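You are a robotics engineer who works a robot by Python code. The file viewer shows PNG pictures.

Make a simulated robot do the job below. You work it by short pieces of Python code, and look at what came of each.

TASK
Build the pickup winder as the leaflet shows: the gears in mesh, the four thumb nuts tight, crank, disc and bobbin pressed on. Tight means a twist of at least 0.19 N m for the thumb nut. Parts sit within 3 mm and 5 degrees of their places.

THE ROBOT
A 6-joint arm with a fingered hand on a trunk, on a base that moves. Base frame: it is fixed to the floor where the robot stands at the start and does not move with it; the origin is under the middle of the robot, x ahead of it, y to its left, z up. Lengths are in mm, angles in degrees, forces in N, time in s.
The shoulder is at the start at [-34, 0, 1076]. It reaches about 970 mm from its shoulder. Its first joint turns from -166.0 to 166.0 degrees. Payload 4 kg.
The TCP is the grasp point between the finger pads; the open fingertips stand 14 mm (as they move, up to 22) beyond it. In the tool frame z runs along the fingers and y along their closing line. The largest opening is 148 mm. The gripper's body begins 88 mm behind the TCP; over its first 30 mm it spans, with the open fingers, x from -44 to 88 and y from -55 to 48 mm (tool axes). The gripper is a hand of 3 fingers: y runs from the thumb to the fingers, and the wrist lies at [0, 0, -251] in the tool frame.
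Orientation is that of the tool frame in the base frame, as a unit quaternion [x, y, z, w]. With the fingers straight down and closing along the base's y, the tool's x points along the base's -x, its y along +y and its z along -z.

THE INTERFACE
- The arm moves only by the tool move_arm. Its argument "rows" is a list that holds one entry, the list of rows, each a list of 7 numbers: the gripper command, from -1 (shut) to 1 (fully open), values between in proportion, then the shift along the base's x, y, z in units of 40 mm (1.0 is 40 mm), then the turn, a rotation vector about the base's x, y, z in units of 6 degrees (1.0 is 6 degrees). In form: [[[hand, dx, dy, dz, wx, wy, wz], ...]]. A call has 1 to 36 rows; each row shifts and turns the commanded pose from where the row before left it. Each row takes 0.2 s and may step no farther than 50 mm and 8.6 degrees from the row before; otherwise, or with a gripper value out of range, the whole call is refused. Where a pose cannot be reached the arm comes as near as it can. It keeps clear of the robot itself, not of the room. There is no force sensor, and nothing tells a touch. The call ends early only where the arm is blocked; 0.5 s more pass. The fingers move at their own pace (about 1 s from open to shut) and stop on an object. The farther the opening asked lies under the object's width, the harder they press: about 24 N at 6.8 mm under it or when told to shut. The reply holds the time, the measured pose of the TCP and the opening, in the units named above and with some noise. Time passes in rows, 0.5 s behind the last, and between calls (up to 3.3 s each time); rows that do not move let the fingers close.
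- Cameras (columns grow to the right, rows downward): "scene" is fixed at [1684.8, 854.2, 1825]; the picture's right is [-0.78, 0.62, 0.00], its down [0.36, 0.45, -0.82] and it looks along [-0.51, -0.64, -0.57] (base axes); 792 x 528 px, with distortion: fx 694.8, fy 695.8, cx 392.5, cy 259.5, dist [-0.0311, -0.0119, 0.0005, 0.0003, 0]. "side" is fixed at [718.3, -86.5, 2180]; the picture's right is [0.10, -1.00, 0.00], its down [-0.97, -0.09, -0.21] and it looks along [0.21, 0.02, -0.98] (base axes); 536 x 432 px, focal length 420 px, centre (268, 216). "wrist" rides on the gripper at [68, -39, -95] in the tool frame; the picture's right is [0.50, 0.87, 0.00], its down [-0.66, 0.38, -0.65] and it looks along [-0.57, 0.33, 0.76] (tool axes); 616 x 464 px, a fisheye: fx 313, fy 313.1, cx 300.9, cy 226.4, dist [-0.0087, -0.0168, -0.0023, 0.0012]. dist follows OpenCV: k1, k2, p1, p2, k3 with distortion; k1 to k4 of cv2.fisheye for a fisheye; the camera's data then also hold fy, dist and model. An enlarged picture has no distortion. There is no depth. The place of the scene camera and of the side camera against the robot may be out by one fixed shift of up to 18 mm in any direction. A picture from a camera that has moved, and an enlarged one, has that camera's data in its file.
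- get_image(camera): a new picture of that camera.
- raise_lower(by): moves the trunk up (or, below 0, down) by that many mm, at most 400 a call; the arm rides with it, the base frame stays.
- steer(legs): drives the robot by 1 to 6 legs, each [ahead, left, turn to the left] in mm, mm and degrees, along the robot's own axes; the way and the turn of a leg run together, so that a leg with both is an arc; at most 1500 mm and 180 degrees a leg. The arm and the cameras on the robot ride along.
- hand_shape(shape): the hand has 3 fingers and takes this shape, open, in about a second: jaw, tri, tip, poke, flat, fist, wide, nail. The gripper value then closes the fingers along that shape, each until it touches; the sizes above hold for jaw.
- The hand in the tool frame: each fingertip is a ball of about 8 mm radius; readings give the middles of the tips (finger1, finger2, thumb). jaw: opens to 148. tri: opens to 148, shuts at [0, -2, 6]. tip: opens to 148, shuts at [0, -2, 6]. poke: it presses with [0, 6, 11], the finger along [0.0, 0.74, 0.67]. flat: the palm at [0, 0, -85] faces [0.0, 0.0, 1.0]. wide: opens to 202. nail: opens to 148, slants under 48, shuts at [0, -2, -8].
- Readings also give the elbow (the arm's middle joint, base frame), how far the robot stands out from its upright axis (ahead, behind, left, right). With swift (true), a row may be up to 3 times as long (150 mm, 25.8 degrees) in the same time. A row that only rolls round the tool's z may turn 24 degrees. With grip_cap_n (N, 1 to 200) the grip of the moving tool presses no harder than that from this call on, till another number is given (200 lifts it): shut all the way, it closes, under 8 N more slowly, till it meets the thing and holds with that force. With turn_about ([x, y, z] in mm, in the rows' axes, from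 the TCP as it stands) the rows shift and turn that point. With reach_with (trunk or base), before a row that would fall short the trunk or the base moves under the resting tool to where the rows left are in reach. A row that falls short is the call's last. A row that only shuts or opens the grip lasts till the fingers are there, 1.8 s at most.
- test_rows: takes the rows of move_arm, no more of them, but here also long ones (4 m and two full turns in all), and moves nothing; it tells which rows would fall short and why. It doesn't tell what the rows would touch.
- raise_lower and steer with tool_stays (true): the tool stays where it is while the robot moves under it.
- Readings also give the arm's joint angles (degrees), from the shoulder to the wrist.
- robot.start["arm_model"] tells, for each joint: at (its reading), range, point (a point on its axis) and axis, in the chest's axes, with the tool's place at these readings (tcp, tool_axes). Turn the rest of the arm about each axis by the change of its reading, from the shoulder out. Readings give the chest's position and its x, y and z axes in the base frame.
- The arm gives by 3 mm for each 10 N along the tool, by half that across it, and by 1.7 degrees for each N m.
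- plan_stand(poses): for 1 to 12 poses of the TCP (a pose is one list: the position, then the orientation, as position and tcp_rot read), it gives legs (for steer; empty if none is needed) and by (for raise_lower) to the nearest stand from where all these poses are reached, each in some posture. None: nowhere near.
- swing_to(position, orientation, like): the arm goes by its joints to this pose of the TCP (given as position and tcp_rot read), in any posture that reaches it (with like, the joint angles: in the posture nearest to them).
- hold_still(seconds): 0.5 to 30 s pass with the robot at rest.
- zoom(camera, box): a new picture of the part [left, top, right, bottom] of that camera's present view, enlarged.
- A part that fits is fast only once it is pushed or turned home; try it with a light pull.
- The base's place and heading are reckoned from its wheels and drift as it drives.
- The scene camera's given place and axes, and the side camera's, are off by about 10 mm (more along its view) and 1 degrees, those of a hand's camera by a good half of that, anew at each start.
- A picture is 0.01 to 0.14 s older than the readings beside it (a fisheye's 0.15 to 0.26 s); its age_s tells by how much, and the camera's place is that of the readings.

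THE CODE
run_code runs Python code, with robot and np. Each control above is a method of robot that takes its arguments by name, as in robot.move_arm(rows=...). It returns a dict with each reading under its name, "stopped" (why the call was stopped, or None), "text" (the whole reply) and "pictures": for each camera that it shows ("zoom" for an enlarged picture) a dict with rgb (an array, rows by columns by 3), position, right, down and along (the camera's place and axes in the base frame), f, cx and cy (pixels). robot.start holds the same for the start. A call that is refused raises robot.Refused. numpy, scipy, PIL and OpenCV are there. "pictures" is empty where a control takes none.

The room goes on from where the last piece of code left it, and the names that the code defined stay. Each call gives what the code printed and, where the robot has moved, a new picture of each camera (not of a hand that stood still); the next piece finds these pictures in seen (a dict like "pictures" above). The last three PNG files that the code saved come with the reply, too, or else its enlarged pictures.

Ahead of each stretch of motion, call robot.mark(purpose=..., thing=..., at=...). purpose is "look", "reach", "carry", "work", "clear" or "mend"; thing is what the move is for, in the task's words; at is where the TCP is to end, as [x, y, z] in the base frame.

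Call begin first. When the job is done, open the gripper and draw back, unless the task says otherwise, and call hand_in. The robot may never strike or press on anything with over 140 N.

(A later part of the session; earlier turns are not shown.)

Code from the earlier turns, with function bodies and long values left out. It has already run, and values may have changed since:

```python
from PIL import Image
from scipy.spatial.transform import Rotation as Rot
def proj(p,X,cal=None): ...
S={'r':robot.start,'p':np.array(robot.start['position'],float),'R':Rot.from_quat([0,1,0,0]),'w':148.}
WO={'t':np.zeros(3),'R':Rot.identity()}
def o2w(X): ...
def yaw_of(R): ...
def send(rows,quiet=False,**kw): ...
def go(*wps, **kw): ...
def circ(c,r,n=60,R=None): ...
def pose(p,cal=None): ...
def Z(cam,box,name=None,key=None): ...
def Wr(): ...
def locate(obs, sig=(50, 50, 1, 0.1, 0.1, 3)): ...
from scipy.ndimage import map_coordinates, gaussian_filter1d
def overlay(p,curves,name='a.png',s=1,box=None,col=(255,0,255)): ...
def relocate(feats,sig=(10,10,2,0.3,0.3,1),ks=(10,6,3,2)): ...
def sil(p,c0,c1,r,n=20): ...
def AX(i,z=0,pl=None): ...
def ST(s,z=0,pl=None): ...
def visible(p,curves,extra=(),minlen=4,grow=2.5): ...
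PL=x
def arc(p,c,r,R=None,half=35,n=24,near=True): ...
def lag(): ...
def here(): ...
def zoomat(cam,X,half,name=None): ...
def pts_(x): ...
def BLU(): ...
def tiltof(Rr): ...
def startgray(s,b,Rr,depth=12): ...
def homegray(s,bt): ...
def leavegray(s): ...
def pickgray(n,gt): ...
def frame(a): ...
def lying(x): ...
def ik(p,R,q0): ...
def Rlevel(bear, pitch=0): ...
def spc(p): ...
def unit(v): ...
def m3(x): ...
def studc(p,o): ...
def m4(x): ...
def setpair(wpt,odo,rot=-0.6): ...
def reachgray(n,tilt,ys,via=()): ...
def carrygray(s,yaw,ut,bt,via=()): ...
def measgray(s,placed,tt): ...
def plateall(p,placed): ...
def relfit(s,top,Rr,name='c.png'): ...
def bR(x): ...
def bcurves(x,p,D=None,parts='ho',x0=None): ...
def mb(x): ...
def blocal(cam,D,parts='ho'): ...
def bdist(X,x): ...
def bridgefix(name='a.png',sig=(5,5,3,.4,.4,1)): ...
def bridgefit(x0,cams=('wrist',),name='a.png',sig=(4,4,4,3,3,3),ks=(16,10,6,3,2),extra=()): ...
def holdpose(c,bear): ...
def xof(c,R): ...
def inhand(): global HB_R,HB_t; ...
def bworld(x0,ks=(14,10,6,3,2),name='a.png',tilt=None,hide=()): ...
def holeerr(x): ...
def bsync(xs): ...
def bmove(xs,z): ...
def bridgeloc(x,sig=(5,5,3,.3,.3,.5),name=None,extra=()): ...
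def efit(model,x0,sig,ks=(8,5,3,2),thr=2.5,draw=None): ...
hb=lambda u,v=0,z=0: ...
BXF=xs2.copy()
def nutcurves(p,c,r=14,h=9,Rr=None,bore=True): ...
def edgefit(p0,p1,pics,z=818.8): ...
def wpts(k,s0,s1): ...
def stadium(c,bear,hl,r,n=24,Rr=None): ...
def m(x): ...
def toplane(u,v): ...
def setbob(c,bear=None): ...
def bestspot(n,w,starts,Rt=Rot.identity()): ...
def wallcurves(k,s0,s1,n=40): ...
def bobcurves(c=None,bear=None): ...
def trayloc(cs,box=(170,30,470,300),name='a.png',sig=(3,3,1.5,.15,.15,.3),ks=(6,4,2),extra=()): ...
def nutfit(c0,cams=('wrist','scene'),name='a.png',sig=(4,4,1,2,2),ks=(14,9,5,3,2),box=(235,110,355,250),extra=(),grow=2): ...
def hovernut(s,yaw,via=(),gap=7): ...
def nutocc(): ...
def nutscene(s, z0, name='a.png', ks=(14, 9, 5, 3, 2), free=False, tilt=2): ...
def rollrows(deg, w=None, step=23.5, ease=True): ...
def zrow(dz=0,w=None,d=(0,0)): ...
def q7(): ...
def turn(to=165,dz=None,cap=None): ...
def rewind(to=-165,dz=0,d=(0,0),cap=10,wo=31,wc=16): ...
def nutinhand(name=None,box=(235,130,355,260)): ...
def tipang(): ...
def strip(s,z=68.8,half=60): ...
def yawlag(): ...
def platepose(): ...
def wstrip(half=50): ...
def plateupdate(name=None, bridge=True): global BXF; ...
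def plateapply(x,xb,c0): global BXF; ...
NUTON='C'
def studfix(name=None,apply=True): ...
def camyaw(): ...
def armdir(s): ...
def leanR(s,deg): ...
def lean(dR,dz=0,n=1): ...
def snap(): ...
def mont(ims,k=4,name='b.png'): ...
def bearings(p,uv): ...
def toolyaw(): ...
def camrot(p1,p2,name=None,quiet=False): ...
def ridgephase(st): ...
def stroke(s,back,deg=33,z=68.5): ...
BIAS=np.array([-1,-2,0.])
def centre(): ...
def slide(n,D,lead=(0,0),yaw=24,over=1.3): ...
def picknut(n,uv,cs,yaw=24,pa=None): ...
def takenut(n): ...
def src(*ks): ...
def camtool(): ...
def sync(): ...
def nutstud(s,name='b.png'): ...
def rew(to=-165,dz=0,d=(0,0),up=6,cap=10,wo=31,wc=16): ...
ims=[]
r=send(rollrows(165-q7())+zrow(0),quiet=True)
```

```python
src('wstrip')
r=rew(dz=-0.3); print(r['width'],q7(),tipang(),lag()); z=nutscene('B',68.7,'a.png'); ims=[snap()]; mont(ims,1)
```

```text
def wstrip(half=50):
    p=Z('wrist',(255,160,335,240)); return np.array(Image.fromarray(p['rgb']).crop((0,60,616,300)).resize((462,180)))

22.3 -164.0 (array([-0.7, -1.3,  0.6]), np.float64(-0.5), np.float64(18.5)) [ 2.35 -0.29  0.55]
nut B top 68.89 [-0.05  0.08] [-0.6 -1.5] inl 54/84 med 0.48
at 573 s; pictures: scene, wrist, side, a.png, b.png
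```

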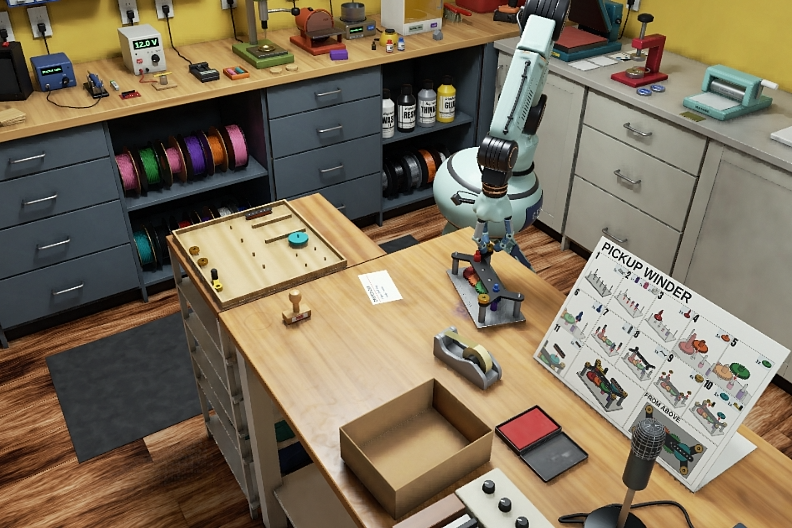

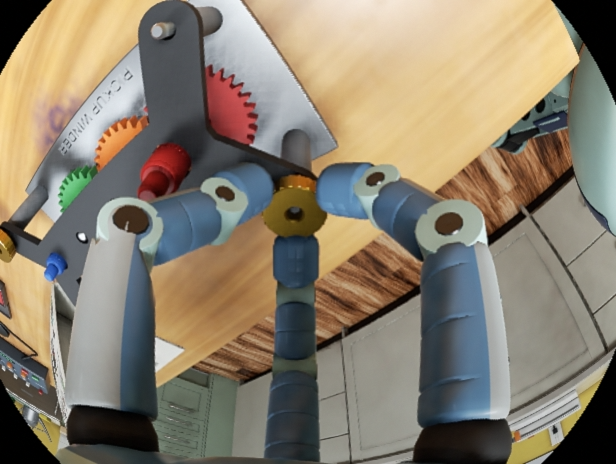

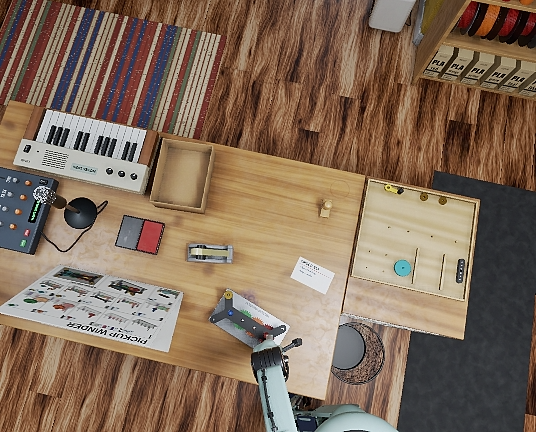

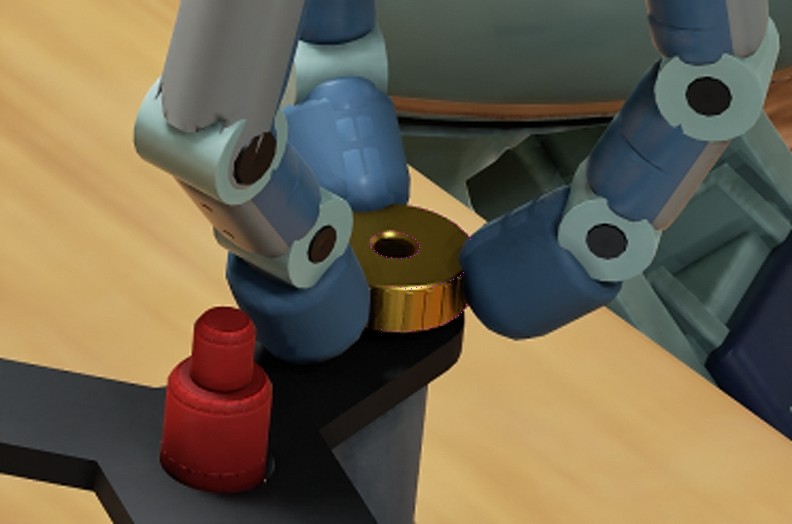

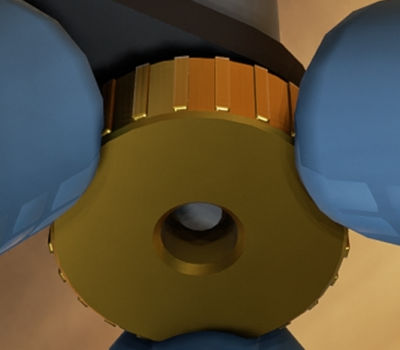

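```python
def wphase(im):
    g=np.log(im.astype(float).sum(2)+30); xs=np.arange(135,266); off=(xs-200)**2/520.
    prof=np.mean([map_coordinates(g,[y+off,xs],order=1) for y in range(72,100,2)],0)
    from scipy.ndimage import median_filter
    d=np.clip(median_filter(prof,7)-prof,0,None); a=np.degrees(np.arcsin((xs-200)/156.))
    zc=(d*np.exp(2j*np.pi*a/15)*np.hanning(len(xs))**.5).sum(); return np.angle(zc)/2/np.pi*15,abs(zc)
def snug(first=100,step=30,nmax=7):
    ims=[snap()]; p0=wphase(ims[0]); t0=tipang()[1]; print(q7(),np.round(p0,2),tipang())
    for k in range(nmax):
        r=send(rollrows(first if k==0 else step,step=18 if k else 23.5,ease=k==0)+zrow(0)+zrow(0),quiet=True); ims.append(snap()); p=wphase(ims[-1]); dp=(p[0]-p0[0]+7.5)%15-7.5
        print(q7(),r['width'],'ridge %.1f'%dp,round(p[1],2),tipang())
        if abs(dp)>2.5 or abs(tipang()[1]-t0)>4.5 or q7()>135: break
    mont(ims,4)
snug()
z=nutscene('B',68.4,'a.png')
```

```text
-164.0 [7.14 0.39] (array([-0.7, -1.3,  0.6]), np.float64(-0.5), np.float64(18.5))
-64.6 22.3 ridge -5.4 0.45 (array([-0.7, -3.1, -1.3]), np.float64(-1.7), np.float64(18.2))
nut B top 68.53 [-0.05  0.06] [-0.1 -0.4] inl 49/63 med 0.35
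at 575 s; pictures: scene, wrist, side, b.png, a.png
```

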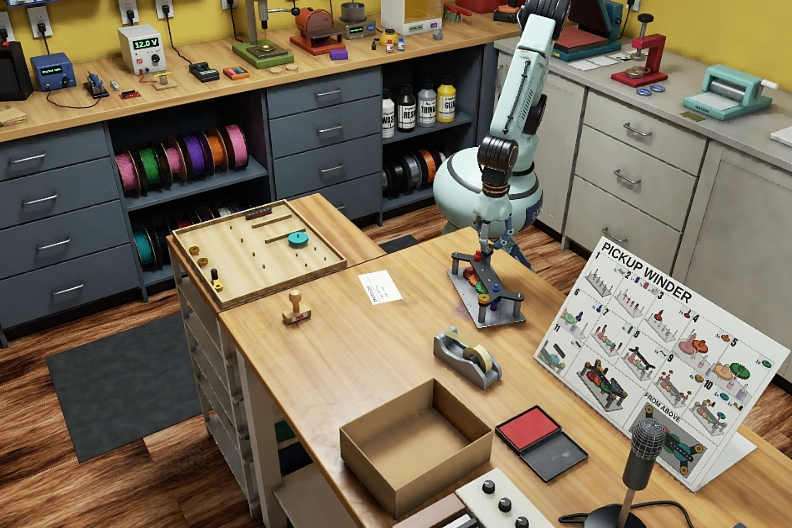

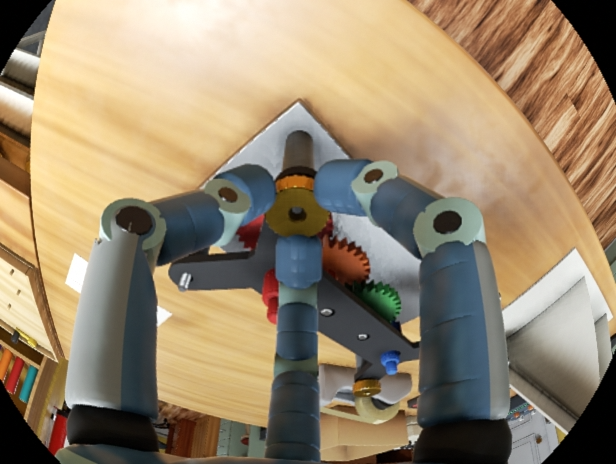

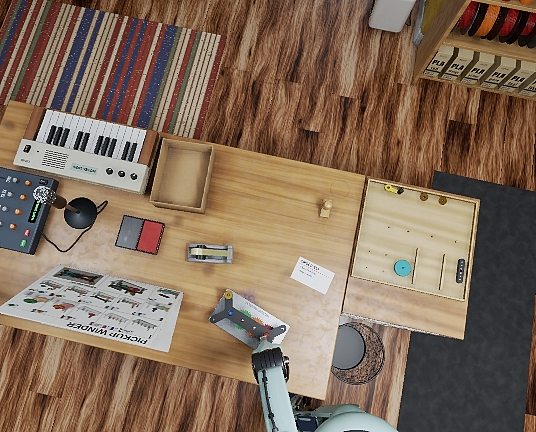

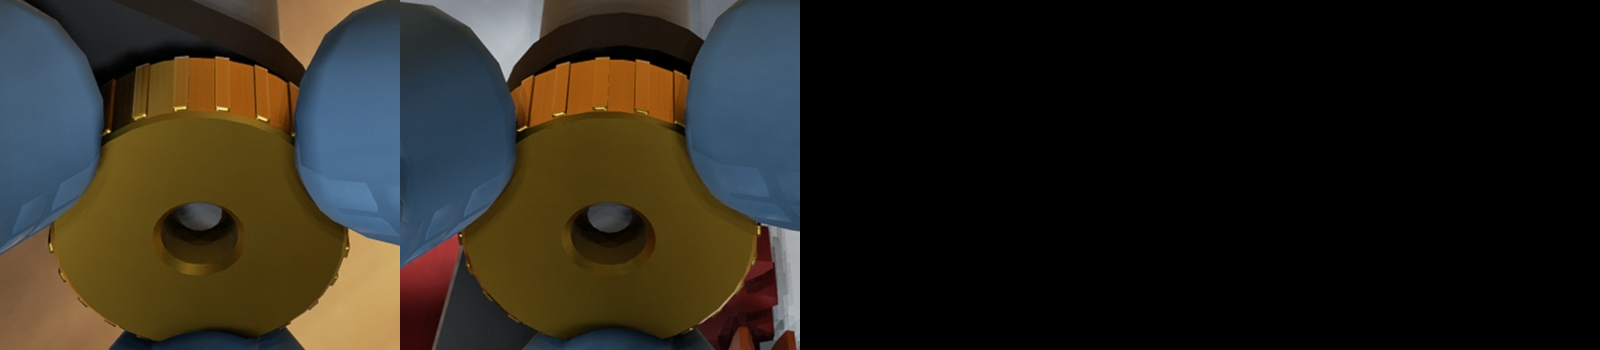

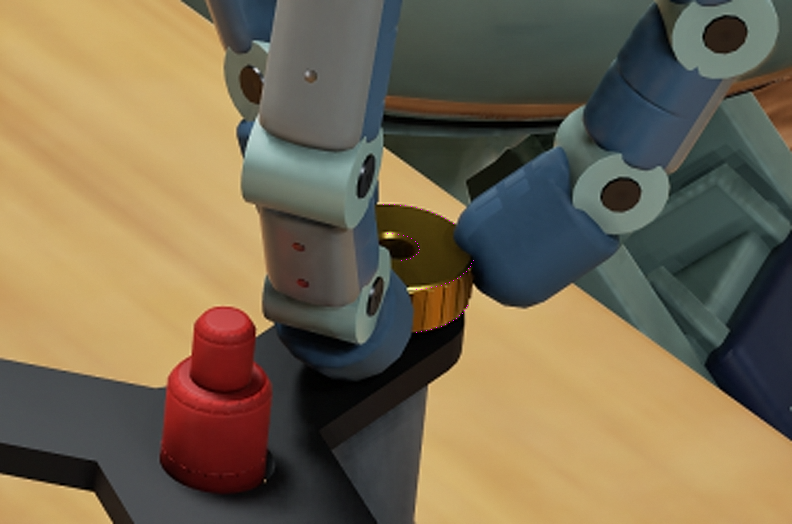

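```python
def snug(first=100,step=30,nmax=7):
    ims=[snap()]; p0=wphase(ims[0]); t0=tipang()[1]; print(q7(),np.round(p0,2),tipang())
    for k in range(nmax):
        dg=first if k==0 else step
        r=send(rollrows(dg,step=18 if dg<50 else 23.5,ease=dg>50)+zrow(0)+zrow(0),quiet=True); ims.append(snap()); p=wphase(ims[-1]); dp=(p[0]-p0[0]+7.5)%15-7.5; p0=p
        print(q7(),r['width'],'ridge %.1f'%dp,round(p[1],2),tipang())
        if (abs(dp)>3 and dg<50) or abs(tipang()[1]-t0)>4.5 or q7()>135: break
    mont(ims,4)
snug(35,35,4)
z=nutscene('B',68.4,'a.png')
```

```text
-64.6 [1.77 0.46] (array([-0.7, -3.1, -1.3]), np.float64(-1.7), np.float64(18.2))
-30.0 21.9 ridge -2.3 0.64 (array([-5.2, -3.1, -1.3]), np.float64(-3.2), np.float64(18.2))
4.5 22.0 ridge 6.8 0.75 (array([-1.5, -5. , -0.3]), np.float64(-2.3), np.float64(17.9))
nut B top 68.42 [-0.06  0.06] [0.3 0.3] inl 59/93 med 0.43
at 577 s; pictures: scene, wrist, side, b.png, a.png
```

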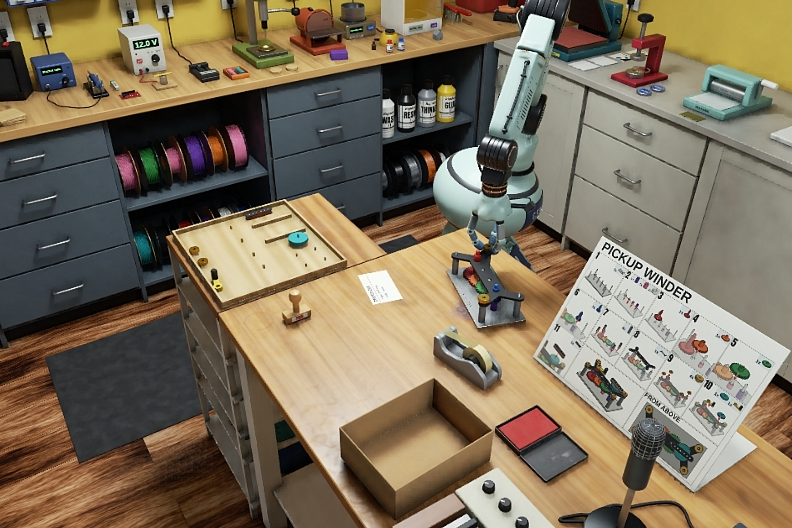

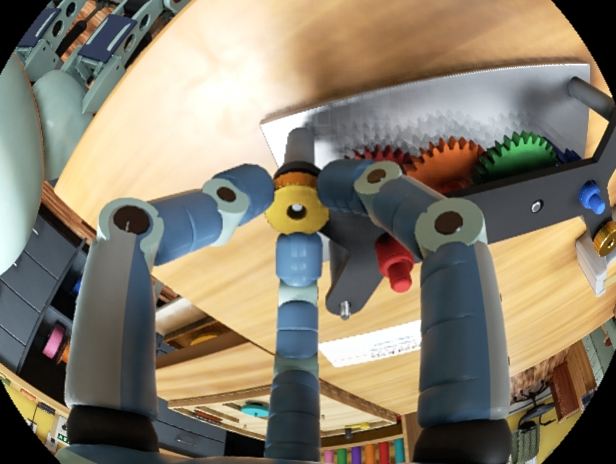

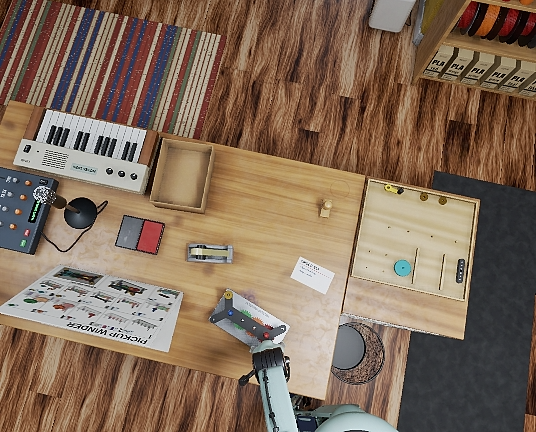

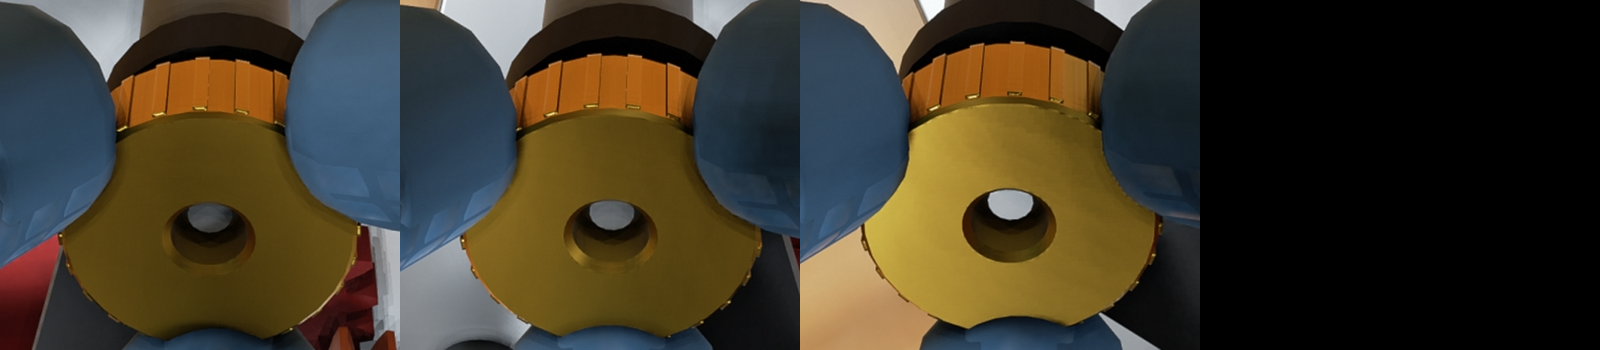

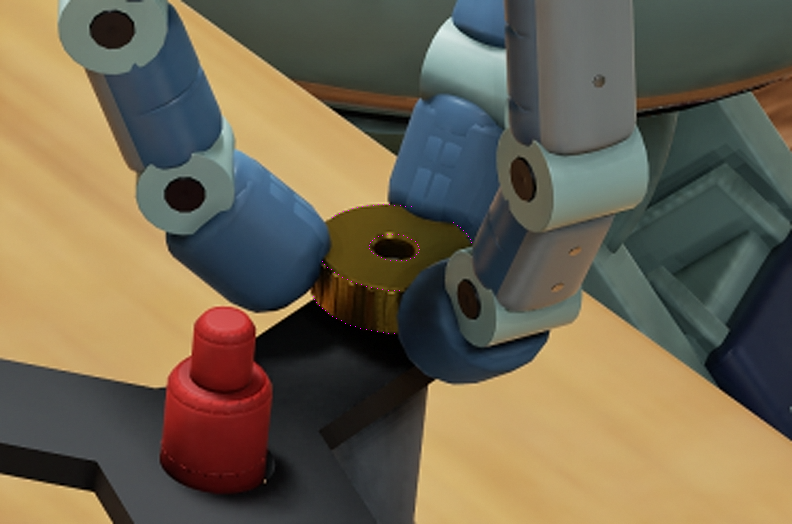

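```python
p1=Wr(); a0=ridgephase(strip('B',68.4,half=80)); i1=snap()
r=send(zrow(0,33)+zrow(0,33)+zrow(0,33),quiet=True); T=camrot(p1,Wr()); a1=ridgephase(strip('B',68.4,half=80)); print(a0,a1,tipang(),toolyaw(),np.degrees(np.arctan2(*armdir('B')[1::-1])))
mont([i1,snap()],2); z=nutscene('B',68.4,'a.png')
xx=bridgeloc(BXF,sig=(3,3,2,.15,.15,.3),extra=nutocc()); print(here()-ST('B',0),camtool()[0]-ST('B',0))
```

```text
camrot [ 0.39 -0.23 -1.67 -0.    0.    0.  ] n 579 300 med 0.716 -> 0.984 +- 0.002 Nm
(np.float64(4.6), 39) (np.float64(5.6), 169) (array([-0. , -2.9,  1. ]), np.float64(-0.7), np.float64(24.1)) -75.66023107388683 8.082638943080406
nut B top 68.34 [-0.07  0.06] [0.1 0.1] inl 94/132 med 0.43
reloc [-5.65  5.19  6.43 -0.12 -0.1  -0.04] inl 118/229 med 0.60 | WO rot [-0.12 -0.1  -0.91] tcp world [ 573.4  -116.87  889.92] odom [566.7, -108.2, 883.3]
[-7.13  4.72 78.08] [-4.82  5.15 77.07]
at 578 s; pictures: scene, wrist, side, b.png, a.png
```

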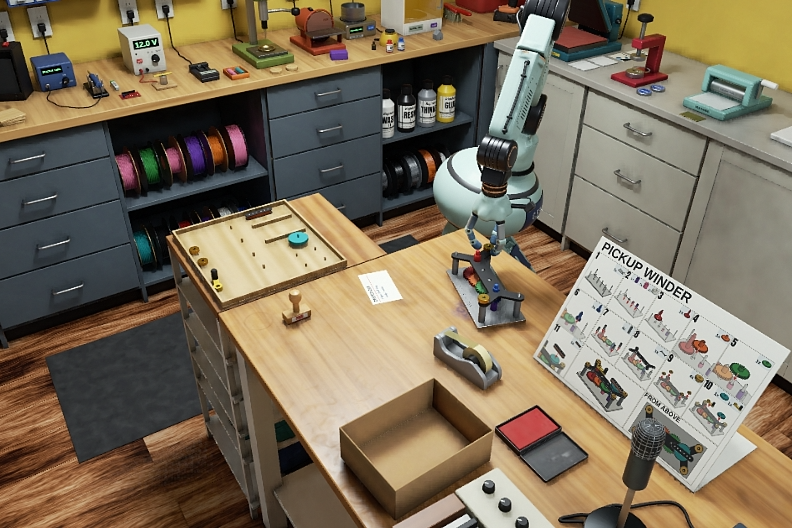

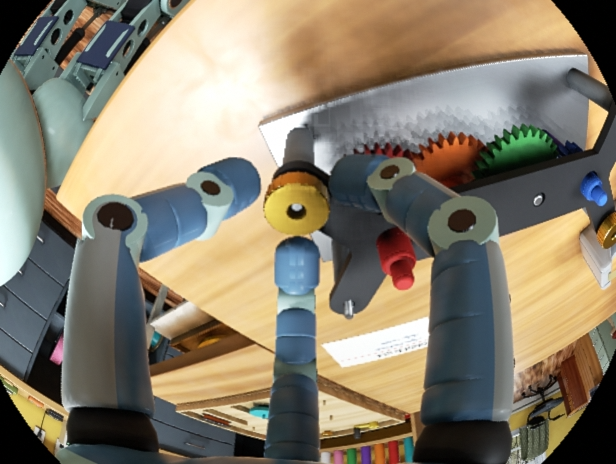

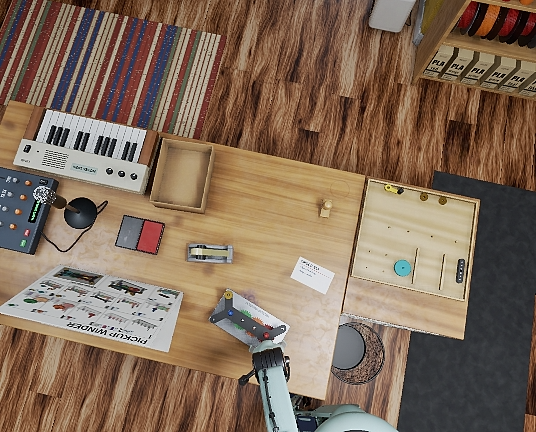

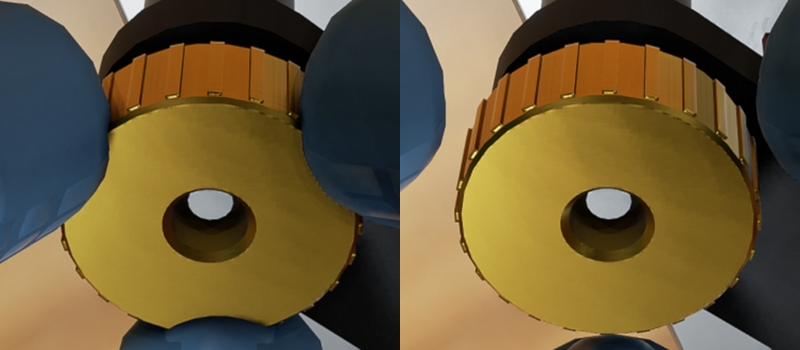

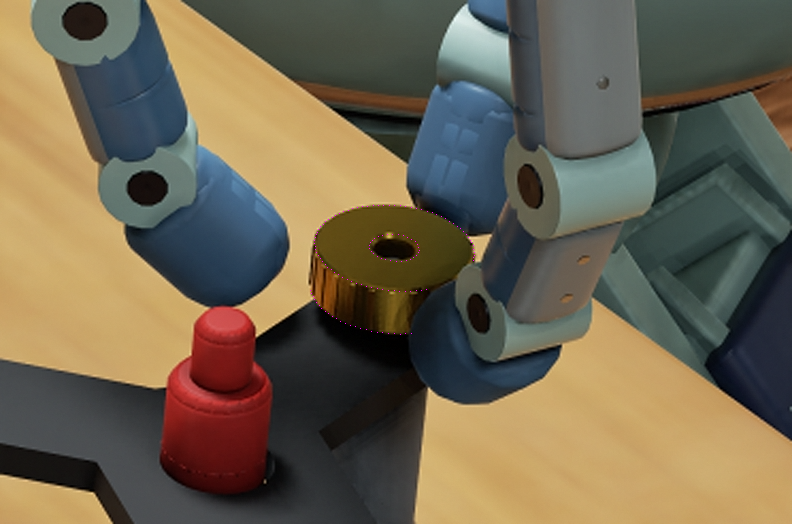

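```python
setpair([580.46,-121.98,902.69],[568.1,-108.1,902.5],-0.87)
print(S['r']['joint angles'],here()-ST('B',0),camtool()[0]-ST('B',0),toolyaw(),yaw_of(camtool()[1]),yaw_of(WO['R']*S['R']))
p2=Wr(); T=camrot(p1,p2,name='a.png')
o1,R1=pose(p1); o2,R2=pose(p2); print(o2-o1,np.degrees(Rot.from_matrix(R2@R1.T).as_rotvec()),p1.get('age_s'),p2.get('age_s'))
overlay(p2,bcurves(BXF,p2,parts='o'),'b.png',2)
```

```text
[79.7, 23.8, 0.0, 119.7, 16.2, 36.5, 4.8] [-1.47 -0.47 71.65] [ 0.84 -0.04 70.64] -75.66377928572985 -75.4635480767824 -75.82329093446727
camrot [ 0.39 -0.23 -1.67 -0.    0.    0.  ] n 582 305 med 0.716 -> 0.984 +- 0.002 Nm
[ 0.62  1.38 -1.4 ] [ 0.07 -0.   -0.26] 0.254 0.257
at 578 s; pictures: a.png, b.png
```

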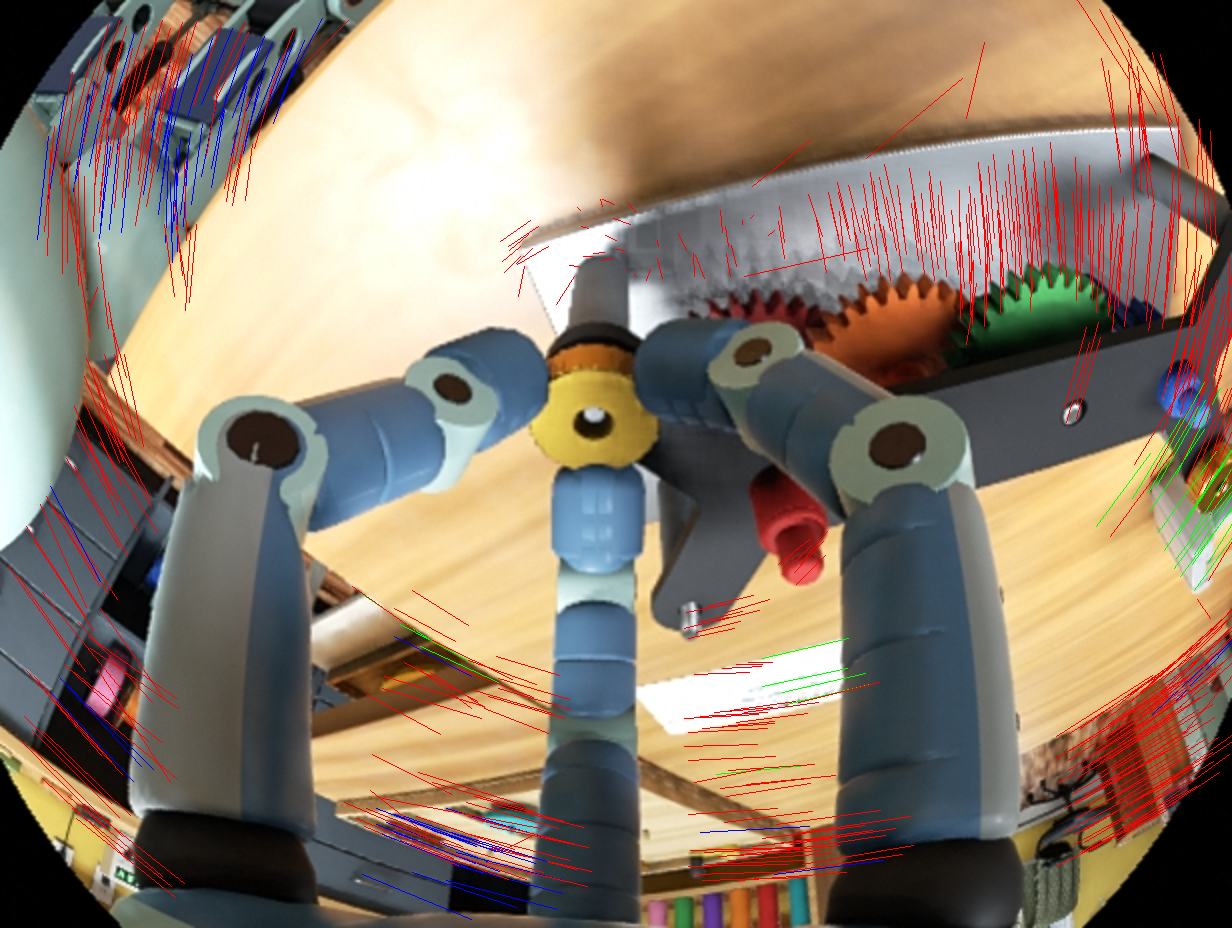

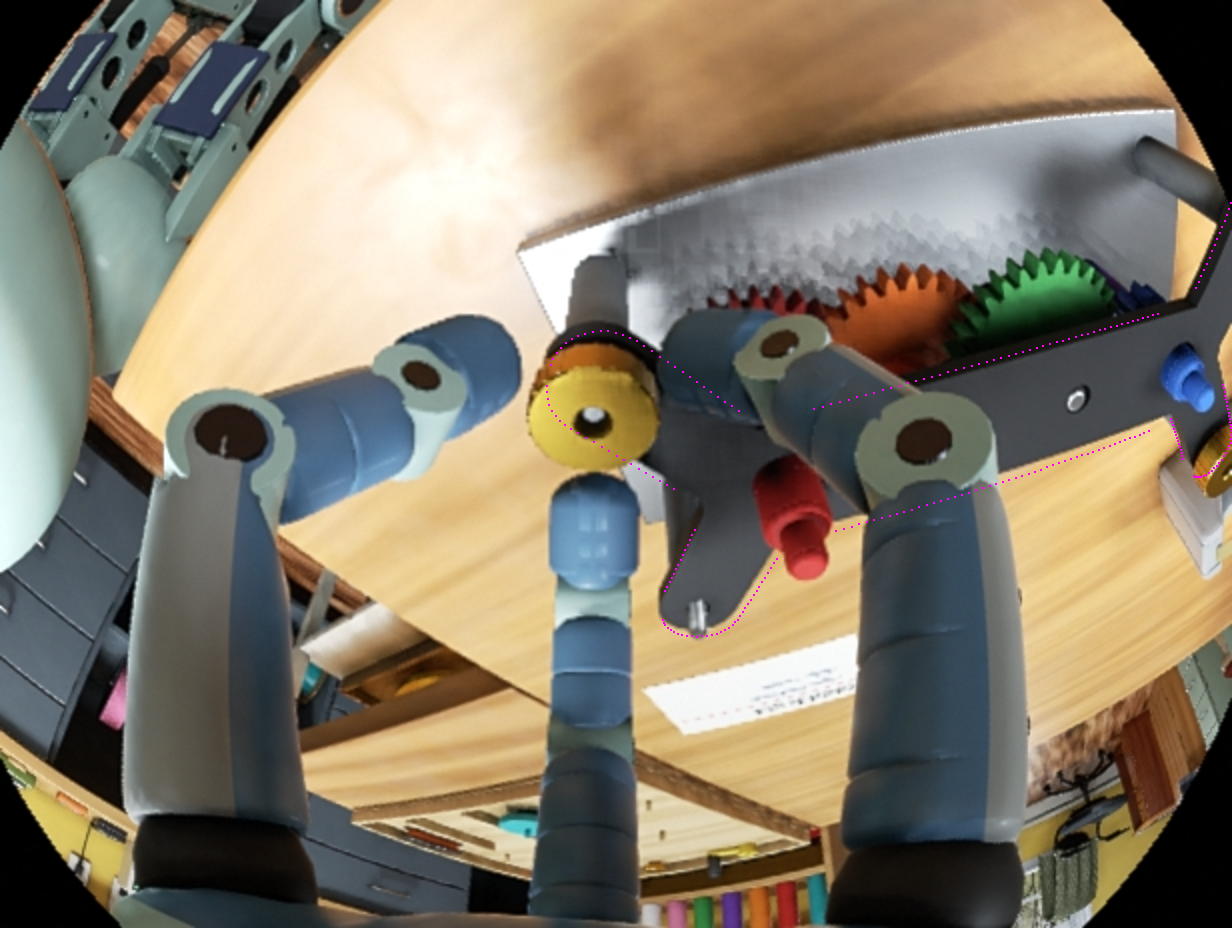

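```python
def stroke2(s,deg=30,z=68.4,test=False):
    a0=ridgephase(strip(s,z,half=80)); print('start',toolyaw(),q7(),tipang())
    r=send(zrow(0,10),quiet=True,grip_cap_n=200); ims=[snap()]; print('t',r['time_s'],r['width'])
    r=send(rollrows(deg/4,ease=False)*4+zrow(0)+zrow(0),quiet=True); print('t',r['time_s'],q7(),tipang()); pa=Wr()
    r=robot.hold_still(seconds=0.5); S['r']=r; print('t',r['time_s'],q7(),toolyaw(),tipang(),r['width'],[t_[2] for t_ in r['fingertips']]); ims.append(snap()); pb=Wr(); sb=zoomat('scene',ST(s,66),14)
    r=send(zrow(0,33)+zrow(0,33)+zrow(0,33),quiet=True); print('t',r['time_s'],q7(),toolyaw()); pc=Wr()
    a1=ridgephase(strip(s,z,half=80)); ims.append(snap()); mont(ims,3); Image.fromarray(sb['rgb']).save('a.png')
    print('settling'); camrot(pa,pb); print('release'); T=camrot(pb,pc); print('knurl',a0,a1,'turned %.1f (mod 15)'%((a0[0]-a1[0])%14.8)); return T,pa,pb,pc
go(dict(d=[0.1,0.6,0],R=Rot.from_euler('z',7,degrees=True)*WO['R']*S['R'],n=1),dict(d=[0,0,-1.8],n=1),dict(n=1),quiet=True)
T,pa,pb,pc=stroke2('B',30)
```

```text
start -68.69434366174173 -1.9 (array([-0. , -2.9, -0.2]), np.float64(-1.1), np.float64(24.7))
t 580.7 24.2
t 582.1 28.0 (array([-12.9, -11. ,  -0.3]), np.float64(-8.1), np.float64(16.5))
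t 582.6 27.9 -98.24646411942076 (array([-9. , -6.4, -0.3]), np.float64(-5.2), np.float64(16.6)) 23.9 [4.9, 3.7, 4.7]
t 585.1 28.3 -98.73165548483287
settling
camrot [-0.03 -0.02  0.16 -0.04 -0.3   0.39] n 791 536 med 0.109 -> -0.094 +- 0.001 Nm
release
camrot [ 0.02  0.   -0.33 -0.45 -0.57  1.55] n 752 519 med 0.107 -> 0.196 +- 0.002 Nm
knurl (np.float64(5.0), 106) (np.float64(4.8), 138) turned 0.2 (mod 15)
at 585 s; pictures: scene, wrist, side, b.png, a.png
```

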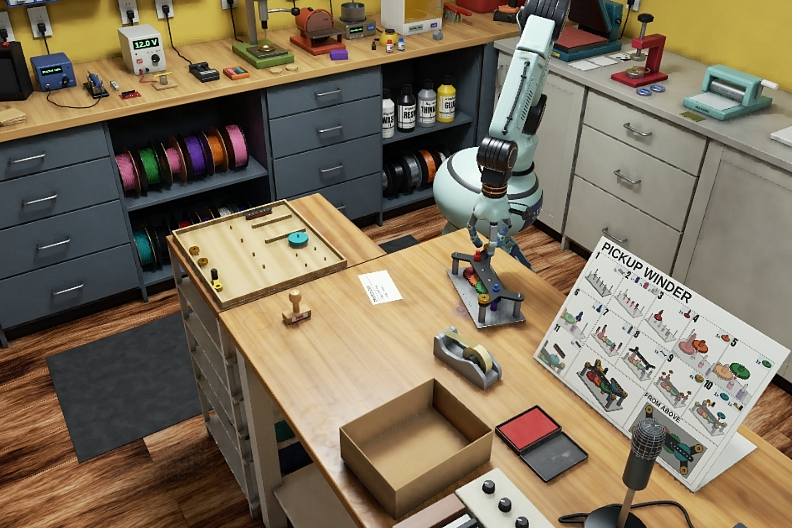

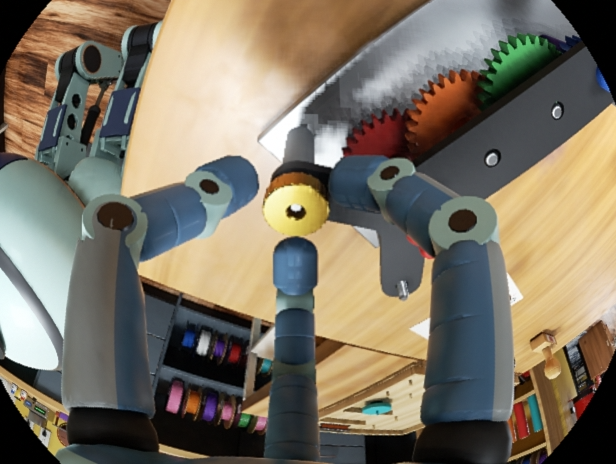

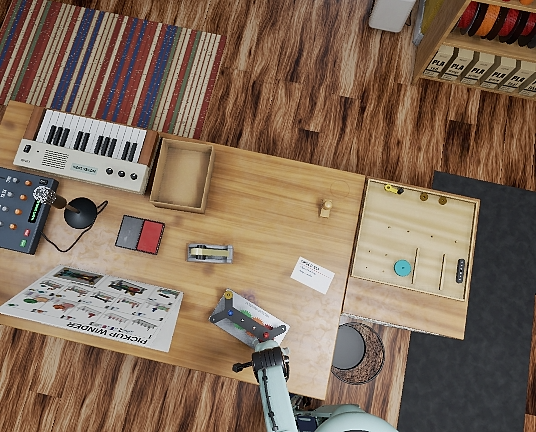

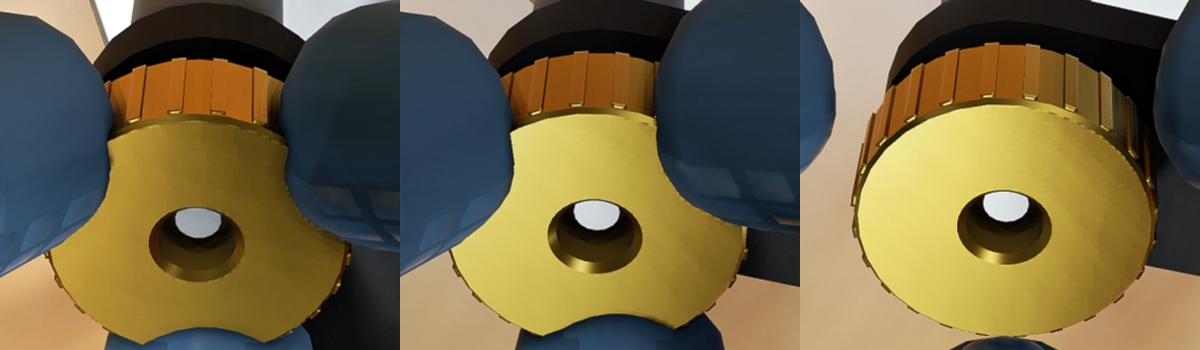

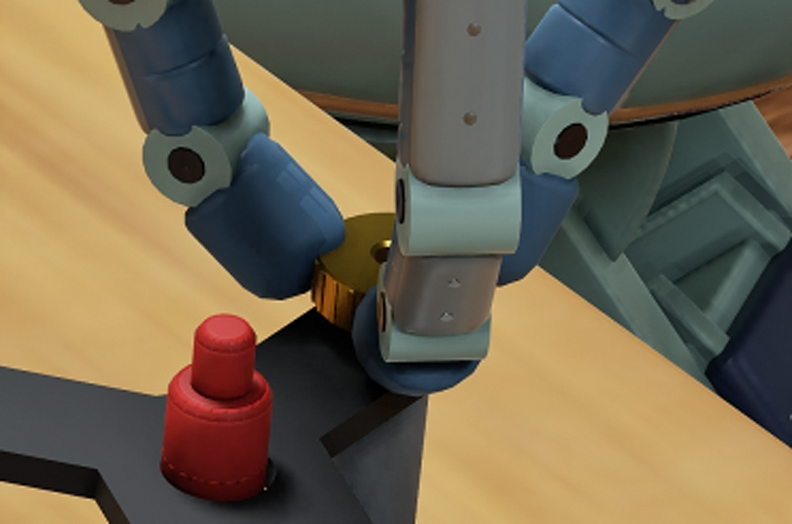

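```python
print(lag(),here()-ST('B',0),camtool()[0]-ST('B',0),o2w(S['p'])-ST('B',0),S['r']['fingertips'])
z=nutscene('B',68.3,'a.png'); Z('wrist',(200,110,400,290),'b.png'); v=nutinhand('c.png')
```

```text
[ 2.56 -1.2  -0.45] [-0.45  0.61 70.25] [-0.07 -0.89 70.31] [-2.99  1.85 70.7 ] [[21.3, 11.8, 6.4], [-20.9, 12.4, 6.5], [-0.1, -24.6, 6.3]]
nut B top 68.48 [-0.09  0.1 ] [1.  0.5] inl 55/65 med 0.35
in hand [-1.07 -1.48  5.14] inl 94/150 med 0.60
at 585 s; pictures: a.png, b.png, c.png
```

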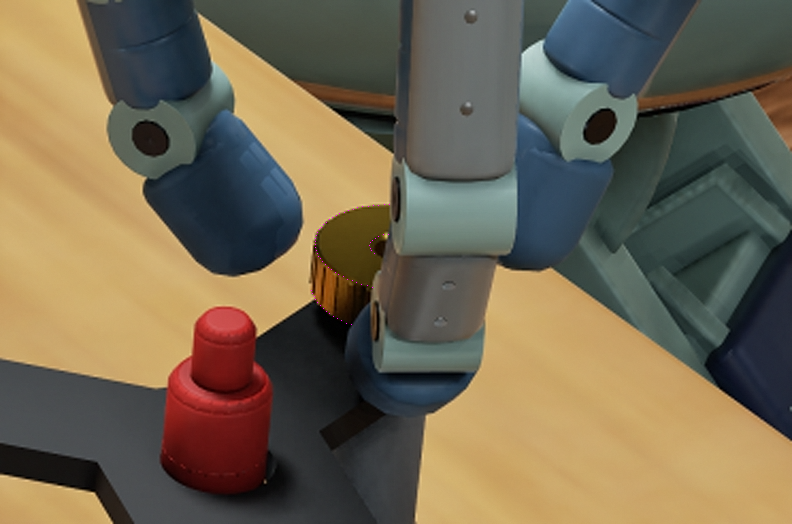

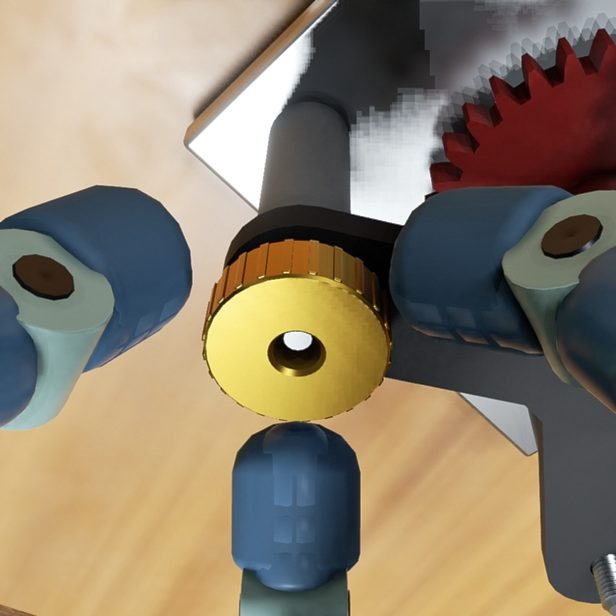

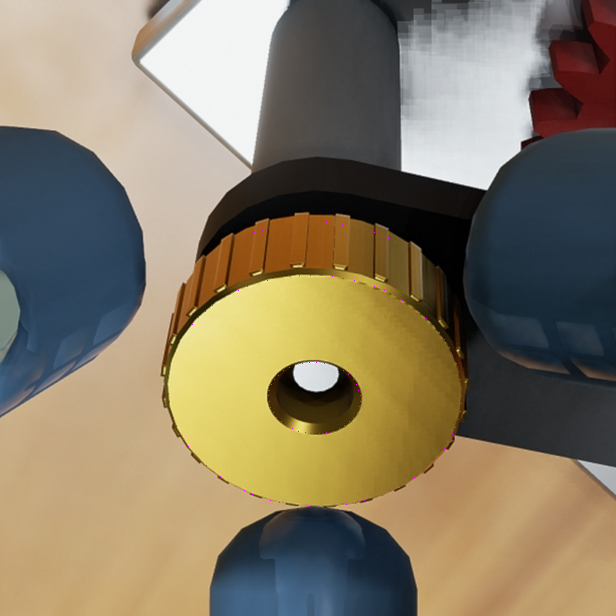

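```python
def nutloc(s,z=68.4,name='a.png',sig=(3,3,3,.4,.4,.5)):
    save=(WO['R'],WO['t'].copy()); pr=Wr(); pz=Z('wrist',(200,110,400,290)); c=ST(s,z)
    uv=proj(pz,c); v=nutinhand(); tt,Rt=camtool(); X=tt+Rt.apply(v); locate([(pz,c,proj(pz,X))],sig=(3,3,3,.01,.01,.01))
    occ=[[*(c+[8*np.cos(a),8*np.sin(a),-4]),7] for a in np.linspace(0,6.28,10)]+[[*AX(1,z_),9] for z_ in(58,64,70,78)]+[[*AX(4,z_),8] for z_ in(58,62,68)]+[[*ST(k,63),14] for k in NUTON if k!=s]
    feats=[(pz,C) for C in visible(pz,[circ(c,13,70),circ(c,4.05,30),arc(pz,c-[0,0,8.3],13.05,None,40,24)]+sil(pz,ST(s,2),ST(s,30),8,14),grow=1)]
    feats+=[(p,C) for p in(pr,pz) for C in visible(p,bcurves(BXF,p,parts='o')+bcurves(BXF,p,parts='h')[1:3],occ)]
    relocate(feats,sig=sig,ks=(8,5,3,2)); tt,Rt=camtool(); e=tt+Rt.apply(BIAS)-ST(s,0); print('hand axis - stud',e)
    if name: Image.fromarray(np.hstack([np.array(overlay(pr,[C for p,C in feats if p is pr],None,2))[:616],np.array(overlay(pz,[C for p,C in feats if p is pz],None))[:616]])).save(name)
    WO['R'],WO['t']=save; return e
e=nutloc('B')
```

```text
in hand [-1.07 -1.48  5.14] inl 91/150 med 0.58
corr [ 2.38 -0.19  0.61 -0.   -0.    0.  ] res [[0.0, 0.0]]
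reloc [ 0.17 -0.35 -0.04  0.12 -0.16 -0.1 ] inl 305/384 med 0.32 | WO rot [ 0.12 -0.16 -0.97] tcp world [ 582.63 -121.52  882.65] odom [567.7, -107.1, 881.9]
hand axis - stud [ 0.35 -2.11 70.89]
at 585 s; pictures: a.png
```

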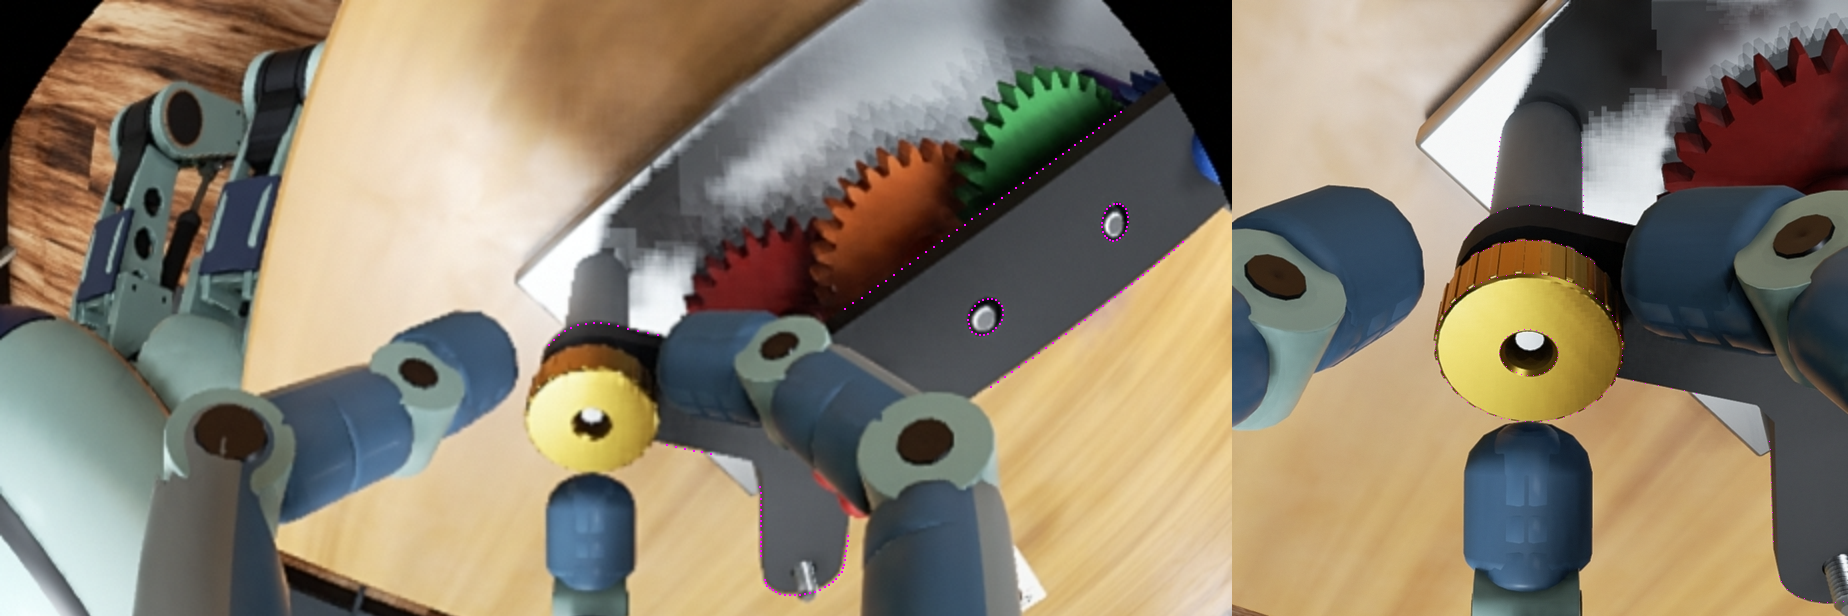

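```python
go(dict(d=[-0.3,1.7,-0.2],R=Rot.from_euler('z',33,degrees=True)*WO['R']*S['R'],n=4),dict(n=2),quiet=True); i0=snap()
T,pa,pb,pc=stroke2('B',35)
Image.fromarray(i0).save('c.png')
```

```text
start -65.44824006111901 -3.8 (array([-1. , -0.7, -0.2]), np.float64(-0.6), np.float64(24.4))
t 587.4 20.7
t 589.1 31.4 (array([-22.3, -19.5,  -3. ]), np.float64(-14.9), np.float64(17.5))
t 589.6 31.4 -100.0389922379842 (array([-16.7, -11. ,  -0.3]), np.float64(-9.3), np.float64(17.5)) 20.2 [4.3, 6.2, 5.2]
t 590.9 31.7 -100.52449386730896
settling
camrot [ 0.04 -0.06  0.04  0.55  0.45  0.35] n 797 543 med 0.108 -> -0.022 +- 0.001 Nm
release
camrot [ 0.03 -0.04 -0.37  0.53 -1.85  1.2 ] n 730 521 med 0.106 -> 0.218 +- 0.002 Nm
knurl (np.float64(14.7), 112) (np.float64(9.8), 112) turned 4.9 (mod 15)
at 591 s; pictures: scene, wrist, side, b.png, a.png, c.png
```

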